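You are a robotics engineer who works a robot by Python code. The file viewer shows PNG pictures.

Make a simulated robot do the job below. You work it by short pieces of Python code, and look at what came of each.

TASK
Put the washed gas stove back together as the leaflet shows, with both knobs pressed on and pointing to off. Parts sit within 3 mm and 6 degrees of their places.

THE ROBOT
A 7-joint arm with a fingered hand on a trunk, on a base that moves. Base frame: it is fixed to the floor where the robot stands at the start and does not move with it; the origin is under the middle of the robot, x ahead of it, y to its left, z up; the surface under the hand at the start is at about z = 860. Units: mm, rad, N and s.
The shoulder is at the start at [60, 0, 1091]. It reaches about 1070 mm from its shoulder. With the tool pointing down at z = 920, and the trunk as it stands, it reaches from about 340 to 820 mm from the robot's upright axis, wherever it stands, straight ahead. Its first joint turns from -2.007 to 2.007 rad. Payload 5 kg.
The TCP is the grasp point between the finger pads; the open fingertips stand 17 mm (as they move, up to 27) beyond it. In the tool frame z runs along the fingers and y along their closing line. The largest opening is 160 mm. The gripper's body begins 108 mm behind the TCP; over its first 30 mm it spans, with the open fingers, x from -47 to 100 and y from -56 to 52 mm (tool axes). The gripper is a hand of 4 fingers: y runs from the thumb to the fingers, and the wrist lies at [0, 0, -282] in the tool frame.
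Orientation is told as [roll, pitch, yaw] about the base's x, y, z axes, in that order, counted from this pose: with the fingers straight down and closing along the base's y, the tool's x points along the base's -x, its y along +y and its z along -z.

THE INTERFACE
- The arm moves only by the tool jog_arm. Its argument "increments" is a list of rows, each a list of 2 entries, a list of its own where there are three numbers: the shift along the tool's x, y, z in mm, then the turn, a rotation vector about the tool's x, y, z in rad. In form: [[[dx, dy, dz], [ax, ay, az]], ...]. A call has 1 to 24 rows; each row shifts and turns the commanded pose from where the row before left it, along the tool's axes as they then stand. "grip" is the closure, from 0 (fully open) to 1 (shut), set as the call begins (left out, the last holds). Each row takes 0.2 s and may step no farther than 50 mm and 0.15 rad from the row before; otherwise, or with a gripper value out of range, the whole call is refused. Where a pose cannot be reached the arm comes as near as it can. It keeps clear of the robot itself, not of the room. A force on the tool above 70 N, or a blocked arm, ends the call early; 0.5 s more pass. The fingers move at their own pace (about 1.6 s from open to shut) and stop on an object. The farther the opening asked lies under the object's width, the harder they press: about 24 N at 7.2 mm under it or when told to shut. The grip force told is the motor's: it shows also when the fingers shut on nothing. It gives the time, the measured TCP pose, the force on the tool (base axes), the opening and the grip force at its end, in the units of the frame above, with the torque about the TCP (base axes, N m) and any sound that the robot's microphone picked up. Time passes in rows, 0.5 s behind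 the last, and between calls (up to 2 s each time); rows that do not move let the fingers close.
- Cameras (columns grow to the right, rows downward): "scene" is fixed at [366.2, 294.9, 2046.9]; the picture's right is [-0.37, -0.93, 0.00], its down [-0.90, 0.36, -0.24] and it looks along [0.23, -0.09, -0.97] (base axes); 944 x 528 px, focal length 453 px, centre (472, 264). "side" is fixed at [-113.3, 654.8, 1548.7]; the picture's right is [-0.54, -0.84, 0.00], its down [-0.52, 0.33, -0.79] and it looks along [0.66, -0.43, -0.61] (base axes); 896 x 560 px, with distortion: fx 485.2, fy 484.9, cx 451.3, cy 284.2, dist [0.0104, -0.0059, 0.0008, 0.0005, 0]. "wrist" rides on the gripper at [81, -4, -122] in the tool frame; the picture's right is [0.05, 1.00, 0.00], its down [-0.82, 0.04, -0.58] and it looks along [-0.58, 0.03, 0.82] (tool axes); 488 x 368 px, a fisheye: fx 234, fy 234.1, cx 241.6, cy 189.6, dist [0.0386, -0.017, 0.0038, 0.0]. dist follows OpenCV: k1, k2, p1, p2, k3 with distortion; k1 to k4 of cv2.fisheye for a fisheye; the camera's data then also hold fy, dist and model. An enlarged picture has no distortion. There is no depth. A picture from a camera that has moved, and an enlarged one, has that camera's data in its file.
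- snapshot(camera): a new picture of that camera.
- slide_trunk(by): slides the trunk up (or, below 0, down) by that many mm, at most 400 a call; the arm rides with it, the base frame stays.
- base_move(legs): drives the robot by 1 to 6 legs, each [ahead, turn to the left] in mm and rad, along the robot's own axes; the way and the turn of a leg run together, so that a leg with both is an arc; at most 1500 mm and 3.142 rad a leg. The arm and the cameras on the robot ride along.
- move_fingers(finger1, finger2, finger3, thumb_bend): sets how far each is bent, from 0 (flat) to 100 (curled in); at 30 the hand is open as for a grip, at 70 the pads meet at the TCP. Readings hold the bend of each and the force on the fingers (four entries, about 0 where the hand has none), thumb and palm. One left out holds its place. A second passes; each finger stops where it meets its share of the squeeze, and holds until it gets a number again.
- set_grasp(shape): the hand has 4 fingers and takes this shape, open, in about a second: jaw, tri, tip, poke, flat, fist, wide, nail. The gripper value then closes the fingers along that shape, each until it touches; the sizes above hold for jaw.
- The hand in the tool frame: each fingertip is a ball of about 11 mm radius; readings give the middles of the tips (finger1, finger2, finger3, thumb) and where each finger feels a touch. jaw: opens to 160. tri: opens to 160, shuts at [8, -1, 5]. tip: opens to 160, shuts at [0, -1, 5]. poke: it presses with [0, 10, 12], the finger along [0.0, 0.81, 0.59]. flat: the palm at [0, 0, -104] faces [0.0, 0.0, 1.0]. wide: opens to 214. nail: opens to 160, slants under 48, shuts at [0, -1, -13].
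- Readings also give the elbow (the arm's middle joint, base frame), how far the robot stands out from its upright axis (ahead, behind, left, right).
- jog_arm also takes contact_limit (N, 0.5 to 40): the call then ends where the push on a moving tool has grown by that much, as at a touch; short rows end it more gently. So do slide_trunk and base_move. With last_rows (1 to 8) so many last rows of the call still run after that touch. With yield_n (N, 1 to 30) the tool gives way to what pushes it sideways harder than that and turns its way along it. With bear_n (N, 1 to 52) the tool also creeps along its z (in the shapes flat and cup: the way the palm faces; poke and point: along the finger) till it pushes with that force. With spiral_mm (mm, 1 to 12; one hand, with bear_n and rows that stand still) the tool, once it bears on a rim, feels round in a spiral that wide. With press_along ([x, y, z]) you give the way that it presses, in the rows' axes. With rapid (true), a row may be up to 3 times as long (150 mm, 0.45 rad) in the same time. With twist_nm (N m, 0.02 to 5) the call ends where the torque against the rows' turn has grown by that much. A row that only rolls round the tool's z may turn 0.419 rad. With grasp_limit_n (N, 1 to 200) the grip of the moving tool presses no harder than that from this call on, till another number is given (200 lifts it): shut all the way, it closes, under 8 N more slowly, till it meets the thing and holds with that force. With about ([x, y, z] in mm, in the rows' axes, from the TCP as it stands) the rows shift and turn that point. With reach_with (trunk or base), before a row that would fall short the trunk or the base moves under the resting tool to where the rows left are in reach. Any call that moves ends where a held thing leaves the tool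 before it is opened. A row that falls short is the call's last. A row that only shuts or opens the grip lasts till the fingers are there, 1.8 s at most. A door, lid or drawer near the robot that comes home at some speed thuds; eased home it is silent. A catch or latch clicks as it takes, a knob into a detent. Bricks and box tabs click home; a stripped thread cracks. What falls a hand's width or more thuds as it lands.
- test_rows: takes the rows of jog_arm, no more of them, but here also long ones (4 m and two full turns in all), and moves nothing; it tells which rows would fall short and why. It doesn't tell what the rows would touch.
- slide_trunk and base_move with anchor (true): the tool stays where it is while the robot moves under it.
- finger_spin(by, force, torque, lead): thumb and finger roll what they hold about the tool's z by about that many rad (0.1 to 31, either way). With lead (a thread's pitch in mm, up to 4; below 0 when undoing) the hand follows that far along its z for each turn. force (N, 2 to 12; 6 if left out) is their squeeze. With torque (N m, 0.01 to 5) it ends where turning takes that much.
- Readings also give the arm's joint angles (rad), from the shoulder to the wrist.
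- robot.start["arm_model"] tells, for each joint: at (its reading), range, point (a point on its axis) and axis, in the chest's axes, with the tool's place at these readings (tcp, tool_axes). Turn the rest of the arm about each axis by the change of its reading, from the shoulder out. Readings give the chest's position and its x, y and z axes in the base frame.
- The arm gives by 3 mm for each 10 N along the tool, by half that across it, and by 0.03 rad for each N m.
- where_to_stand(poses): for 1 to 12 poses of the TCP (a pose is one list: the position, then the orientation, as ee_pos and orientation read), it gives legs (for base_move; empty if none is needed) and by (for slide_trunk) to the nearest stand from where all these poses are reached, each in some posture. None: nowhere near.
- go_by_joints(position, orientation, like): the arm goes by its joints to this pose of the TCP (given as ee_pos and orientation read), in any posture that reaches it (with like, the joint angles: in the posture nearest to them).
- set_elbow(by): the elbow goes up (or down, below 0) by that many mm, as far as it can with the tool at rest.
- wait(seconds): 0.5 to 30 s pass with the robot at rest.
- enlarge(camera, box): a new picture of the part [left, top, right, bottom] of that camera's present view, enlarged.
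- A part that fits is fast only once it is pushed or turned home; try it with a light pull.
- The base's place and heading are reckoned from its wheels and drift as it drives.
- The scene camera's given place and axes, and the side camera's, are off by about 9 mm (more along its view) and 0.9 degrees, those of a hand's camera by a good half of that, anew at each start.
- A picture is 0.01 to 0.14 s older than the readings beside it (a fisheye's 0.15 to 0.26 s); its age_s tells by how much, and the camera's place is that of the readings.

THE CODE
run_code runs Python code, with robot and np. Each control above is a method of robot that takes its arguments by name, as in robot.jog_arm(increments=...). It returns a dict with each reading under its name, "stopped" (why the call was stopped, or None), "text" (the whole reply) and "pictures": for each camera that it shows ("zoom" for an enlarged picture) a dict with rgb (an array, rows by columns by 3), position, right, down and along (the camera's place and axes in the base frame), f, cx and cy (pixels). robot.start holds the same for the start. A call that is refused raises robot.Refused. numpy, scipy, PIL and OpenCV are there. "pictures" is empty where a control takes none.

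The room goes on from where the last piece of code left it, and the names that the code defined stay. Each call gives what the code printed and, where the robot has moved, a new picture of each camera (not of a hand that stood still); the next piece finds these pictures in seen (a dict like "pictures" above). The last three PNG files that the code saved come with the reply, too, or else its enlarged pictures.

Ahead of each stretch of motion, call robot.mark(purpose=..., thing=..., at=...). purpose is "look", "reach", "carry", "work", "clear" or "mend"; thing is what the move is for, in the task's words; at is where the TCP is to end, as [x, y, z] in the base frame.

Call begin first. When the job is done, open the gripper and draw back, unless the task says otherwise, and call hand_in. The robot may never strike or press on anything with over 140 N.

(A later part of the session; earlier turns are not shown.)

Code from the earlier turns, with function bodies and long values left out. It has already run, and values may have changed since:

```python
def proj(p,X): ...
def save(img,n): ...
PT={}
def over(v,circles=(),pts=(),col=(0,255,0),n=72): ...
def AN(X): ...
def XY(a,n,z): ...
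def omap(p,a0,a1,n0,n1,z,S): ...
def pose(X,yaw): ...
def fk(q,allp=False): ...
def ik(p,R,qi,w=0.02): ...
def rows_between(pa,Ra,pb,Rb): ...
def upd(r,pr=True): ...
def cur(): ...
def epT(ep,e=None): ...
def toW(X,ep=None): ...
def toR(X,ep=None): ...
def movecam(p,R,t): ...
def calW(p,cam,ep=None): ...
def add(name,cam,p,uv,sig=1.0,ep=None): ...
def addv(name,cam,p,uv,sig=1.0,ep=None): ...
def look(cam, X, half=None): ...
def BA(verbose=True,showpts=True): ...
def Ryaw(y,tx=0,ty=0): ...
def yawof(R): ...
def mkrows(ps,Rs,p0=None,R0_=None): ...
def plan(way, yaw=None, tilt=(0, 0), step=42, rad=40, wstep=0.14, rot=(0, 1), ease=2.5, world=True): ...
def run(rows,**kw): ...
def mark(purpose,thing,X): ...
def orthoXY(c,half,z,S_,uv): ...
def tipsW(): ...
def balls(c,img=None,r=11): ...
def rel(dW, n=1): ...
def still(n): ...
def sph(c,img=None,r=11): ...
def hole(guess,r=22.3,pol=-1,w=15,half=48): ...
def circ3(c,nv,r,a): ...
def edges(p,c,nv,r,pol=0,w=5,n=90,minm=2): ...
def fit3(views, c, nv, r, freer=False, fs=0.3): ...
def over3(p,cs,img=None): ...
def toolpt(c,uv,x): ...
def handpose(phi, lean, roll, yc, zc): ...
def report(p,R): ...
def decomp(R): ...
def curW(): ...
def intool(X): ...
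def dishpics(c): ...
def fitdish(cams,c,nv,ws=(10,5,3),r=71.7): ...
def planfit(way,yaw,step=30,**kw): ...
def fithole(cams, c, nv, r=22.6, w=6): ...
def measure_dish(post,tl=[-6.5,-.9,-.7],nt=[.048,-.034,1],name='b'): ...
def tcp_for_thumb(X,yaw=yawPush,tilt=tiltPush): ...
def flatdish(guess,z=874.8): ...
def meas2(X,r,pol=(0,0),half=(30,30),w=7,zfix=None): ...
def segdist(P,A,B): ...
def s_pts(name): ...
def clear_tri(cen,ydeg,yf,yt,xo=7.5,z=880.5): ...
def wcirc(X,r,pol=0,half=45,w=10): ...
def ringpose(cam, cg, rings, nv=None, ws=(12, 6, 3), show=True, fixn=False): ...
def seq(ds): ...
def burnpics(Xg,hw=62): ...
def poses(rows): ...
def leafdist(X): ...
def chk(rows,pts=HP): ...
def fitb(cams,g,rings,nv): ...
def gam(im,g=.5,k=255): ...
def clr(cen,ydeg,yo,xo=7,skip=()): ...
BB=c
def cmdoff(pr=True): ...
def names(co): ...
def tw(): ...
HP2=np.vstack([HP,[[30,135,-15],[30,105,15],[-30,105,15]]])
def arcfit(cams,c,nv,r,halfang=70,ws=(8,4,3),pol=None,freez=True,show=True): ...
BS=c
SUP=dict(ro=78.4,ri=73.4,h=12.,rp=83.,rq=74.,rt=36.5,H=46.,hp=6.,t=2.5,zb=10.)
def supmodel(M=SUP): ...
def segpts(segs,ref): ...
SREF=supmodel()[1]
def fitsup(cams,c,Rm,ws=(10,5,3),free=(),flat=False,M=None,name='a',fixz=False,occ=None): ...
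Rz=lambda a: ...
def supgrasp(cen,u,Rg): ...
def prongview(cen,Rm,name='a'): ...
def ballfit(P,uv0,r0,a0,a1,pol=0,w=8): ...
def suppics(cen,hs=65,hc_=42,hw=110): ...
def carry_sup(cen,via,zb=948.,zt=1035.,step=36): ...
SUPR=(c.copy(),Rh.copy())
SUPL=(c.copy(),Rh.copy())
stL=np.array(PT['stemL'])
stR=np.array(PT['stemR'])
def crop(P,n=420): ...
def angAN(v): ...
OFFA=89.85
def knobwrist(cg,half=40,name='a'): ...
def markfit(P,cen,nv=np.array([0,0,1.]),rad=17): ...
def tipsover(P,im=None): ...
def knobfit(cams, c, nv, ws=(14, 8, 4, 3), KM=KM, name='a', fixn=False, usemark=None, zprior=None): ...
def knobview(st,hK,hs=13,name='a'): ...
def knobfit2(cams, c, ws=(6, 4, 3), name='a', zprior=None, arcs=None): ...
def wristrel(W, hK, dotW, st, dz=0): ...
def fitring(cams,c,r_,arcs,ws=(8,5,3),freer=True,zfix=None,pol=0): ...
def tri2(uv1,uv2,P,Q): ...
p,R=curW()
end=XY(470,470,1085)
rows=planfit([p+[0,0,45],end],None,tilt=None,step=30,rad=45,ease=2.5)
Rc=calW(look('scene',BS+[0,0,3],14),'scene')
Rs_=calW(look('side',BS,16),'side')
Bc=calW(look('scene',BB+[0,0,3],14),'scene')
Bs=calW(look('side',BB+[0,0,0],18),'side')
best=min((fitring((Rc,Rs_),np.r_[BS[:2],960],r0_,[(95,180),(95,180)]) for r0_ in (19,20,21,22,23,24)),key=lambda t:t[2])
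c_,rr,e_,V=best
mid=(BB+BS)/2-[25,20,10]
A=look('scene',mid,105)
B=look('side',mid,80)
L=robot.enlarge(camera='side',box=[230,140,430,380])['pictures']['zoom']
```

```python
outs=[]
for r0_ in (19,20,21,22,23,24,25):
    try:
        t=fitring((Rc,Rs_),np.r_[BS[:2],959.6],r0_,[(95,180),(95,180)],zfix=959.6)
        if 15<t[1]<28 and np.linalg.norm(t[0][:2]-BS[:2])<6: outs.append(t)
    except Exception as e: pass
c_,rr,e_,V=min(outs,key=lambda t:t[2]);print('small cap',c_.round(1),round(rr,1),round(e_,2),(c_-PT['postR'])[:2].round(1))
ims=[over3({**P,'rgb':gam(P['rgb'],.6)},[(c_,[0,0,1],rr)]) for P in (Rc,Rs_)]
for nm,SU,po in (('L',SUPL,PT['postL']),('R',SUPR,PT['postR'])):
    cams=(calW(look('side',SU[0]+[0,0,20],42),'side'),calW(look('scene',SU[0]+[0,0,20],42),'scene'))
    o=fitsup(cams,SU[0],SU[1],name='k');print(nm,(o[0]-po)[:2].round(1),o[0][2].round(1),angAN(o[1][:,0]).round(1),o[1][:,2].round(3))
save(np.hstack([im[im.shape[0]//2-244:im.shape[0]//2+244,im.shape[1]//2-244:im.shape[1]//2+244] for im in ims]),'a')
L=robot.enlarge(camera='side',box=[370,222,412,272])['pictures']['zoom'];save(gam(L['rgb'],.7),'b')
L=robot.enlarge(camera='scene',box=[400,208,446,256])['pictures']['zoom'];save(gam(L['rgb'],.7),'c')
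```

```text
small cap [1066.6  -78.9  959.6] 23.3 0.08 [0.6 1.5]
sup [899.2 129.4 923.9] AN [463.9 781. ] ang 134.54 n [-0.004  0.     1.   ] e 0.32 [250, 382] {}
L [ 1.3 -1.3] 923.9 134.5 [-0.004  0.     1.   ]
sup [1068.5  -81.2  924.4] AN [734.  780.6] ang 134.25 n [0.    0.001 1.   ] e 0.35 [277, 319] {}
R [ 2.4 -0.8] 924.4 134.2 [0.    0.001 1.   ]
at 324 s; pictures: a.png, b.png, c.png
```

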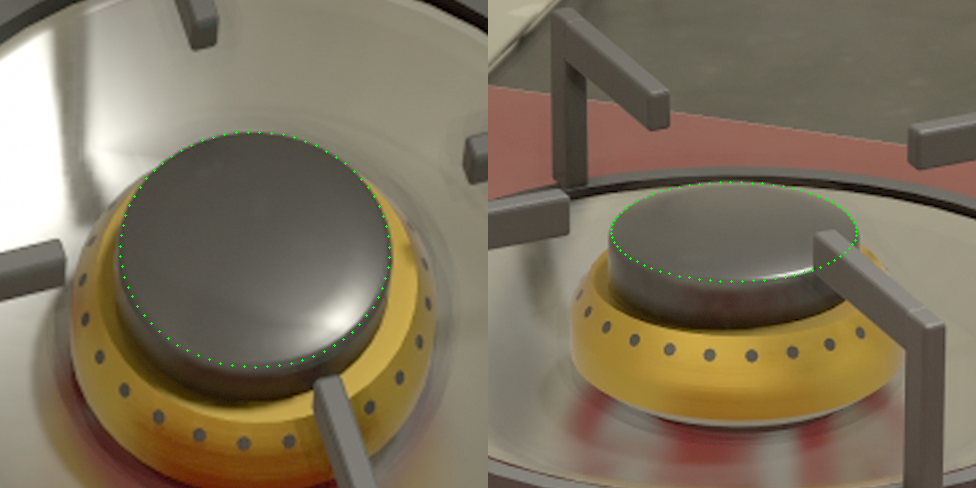

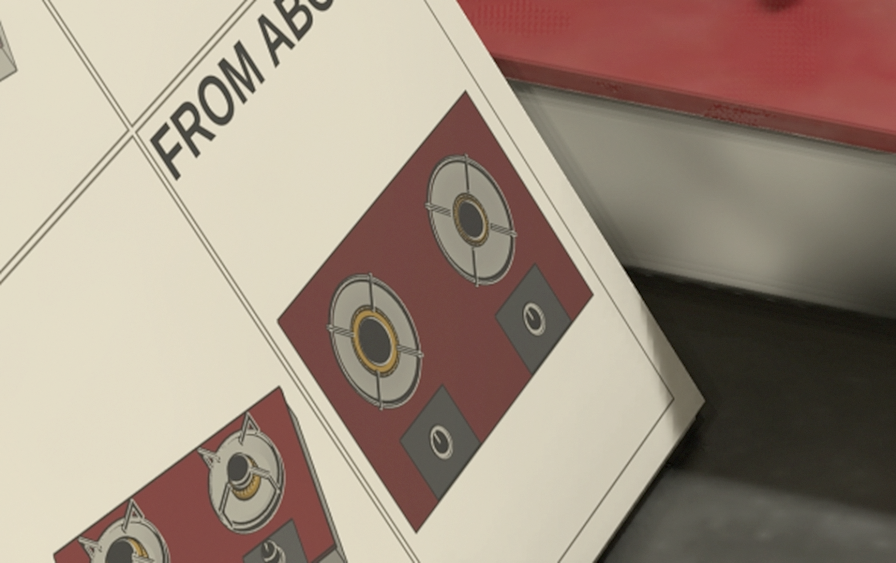

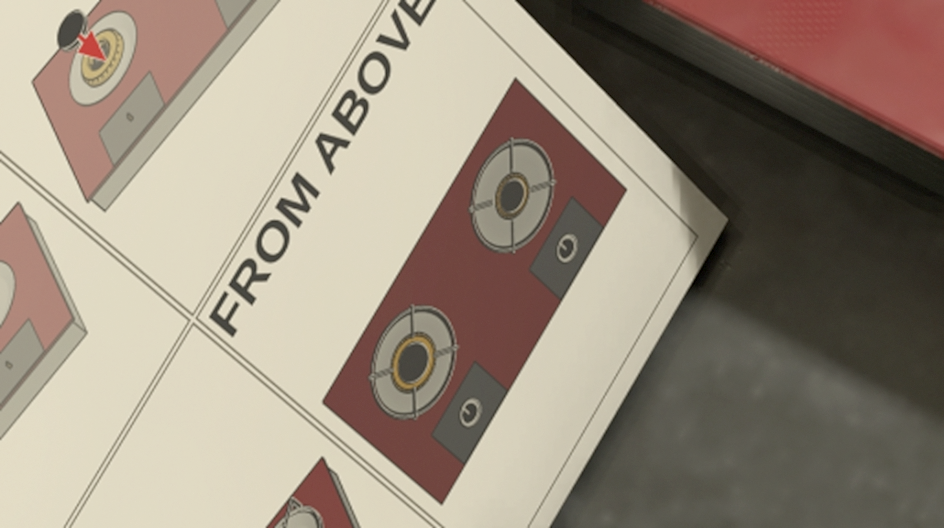

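```python
ims=[]
for nm,SU,po in (('L',SUPL,PT['postL']),('R',SUPR,PT['postR'])):
    cams=(calW(look('side',SU[0]+[0,0,20],44 if nm=='L' else 36),'side'),calW(look('scene',SU[0]+[0,0,20],36),'scene'))
    o=fitsup(cams,SU[0],SU[1],ws=(3,2.5),name=None);print(nm,(o[0]-po)[:2].round(1),o[0][2].round(1))
    X=segpts(supmodel(SUP)[1],SREF)[0]
    for j,P in enumerate(cams):
        im=gam(P['rgb'],.6)
        for q in proj(P,X[::2]@SU[1].T+SU[0]): im[int(np.clip(round(q[1]),0,im.shape[0]-1)),int(np.clip(round(q[0]),0,im.shape[1]-1))]=(0,255,0)
        ims.append(im)
save(np.vstack([ims[0],ims[2]]),'a');save(np.vstack([ims[1],ims[3]]),'b')
```

```text
sup [897.3 130.  927.7] AN [462.3 780. ] ang 134.51 n [ 0. -0.  1.] e 0.18 [285, 365] {}
L [-0.6 -0.6] 927.7
sup [1066.5  -80.1  927.6] AN [732.  779.7] ang 134.18 n [ 0.001 -0.     1.   ] e 0.18 [276, 315] {}
R [0.4 0.2] 927.6
at 324 s; pictures: a.png, b.png
```

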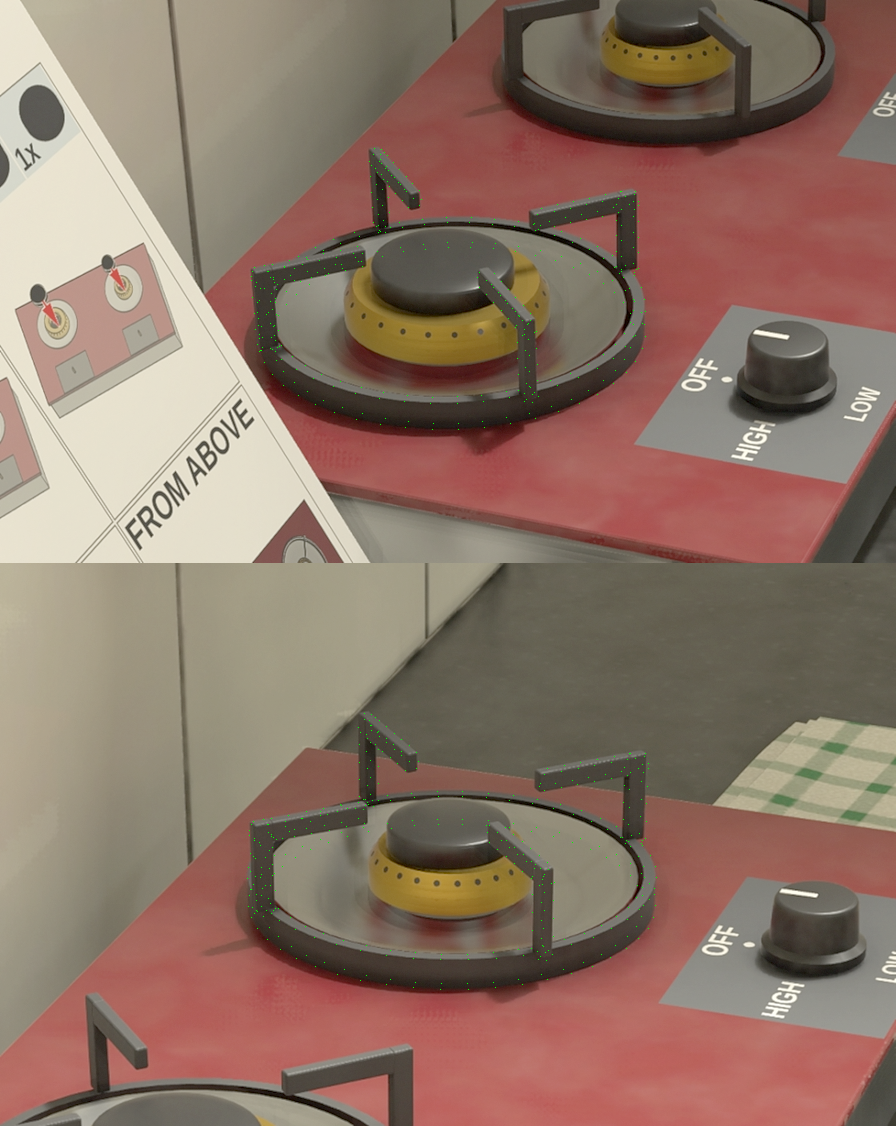

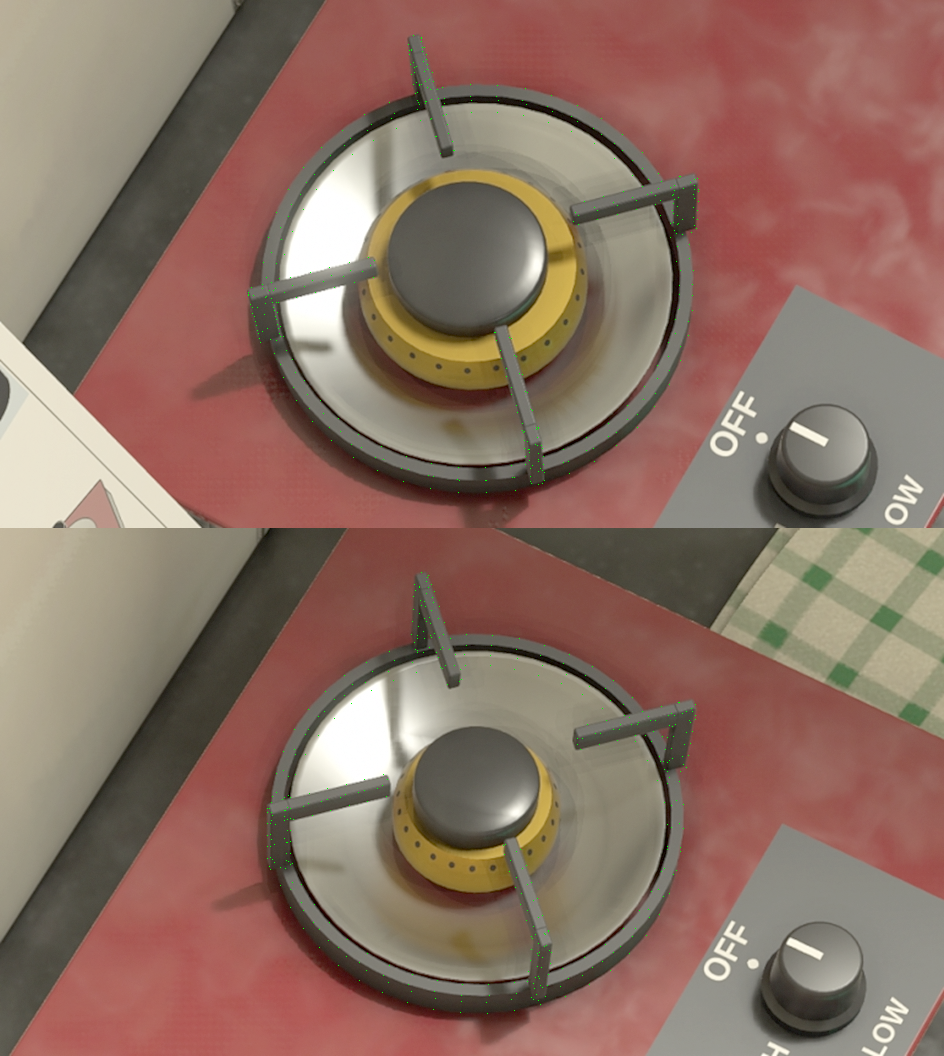

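Request:
hand_in()

```text
Handed in.
```

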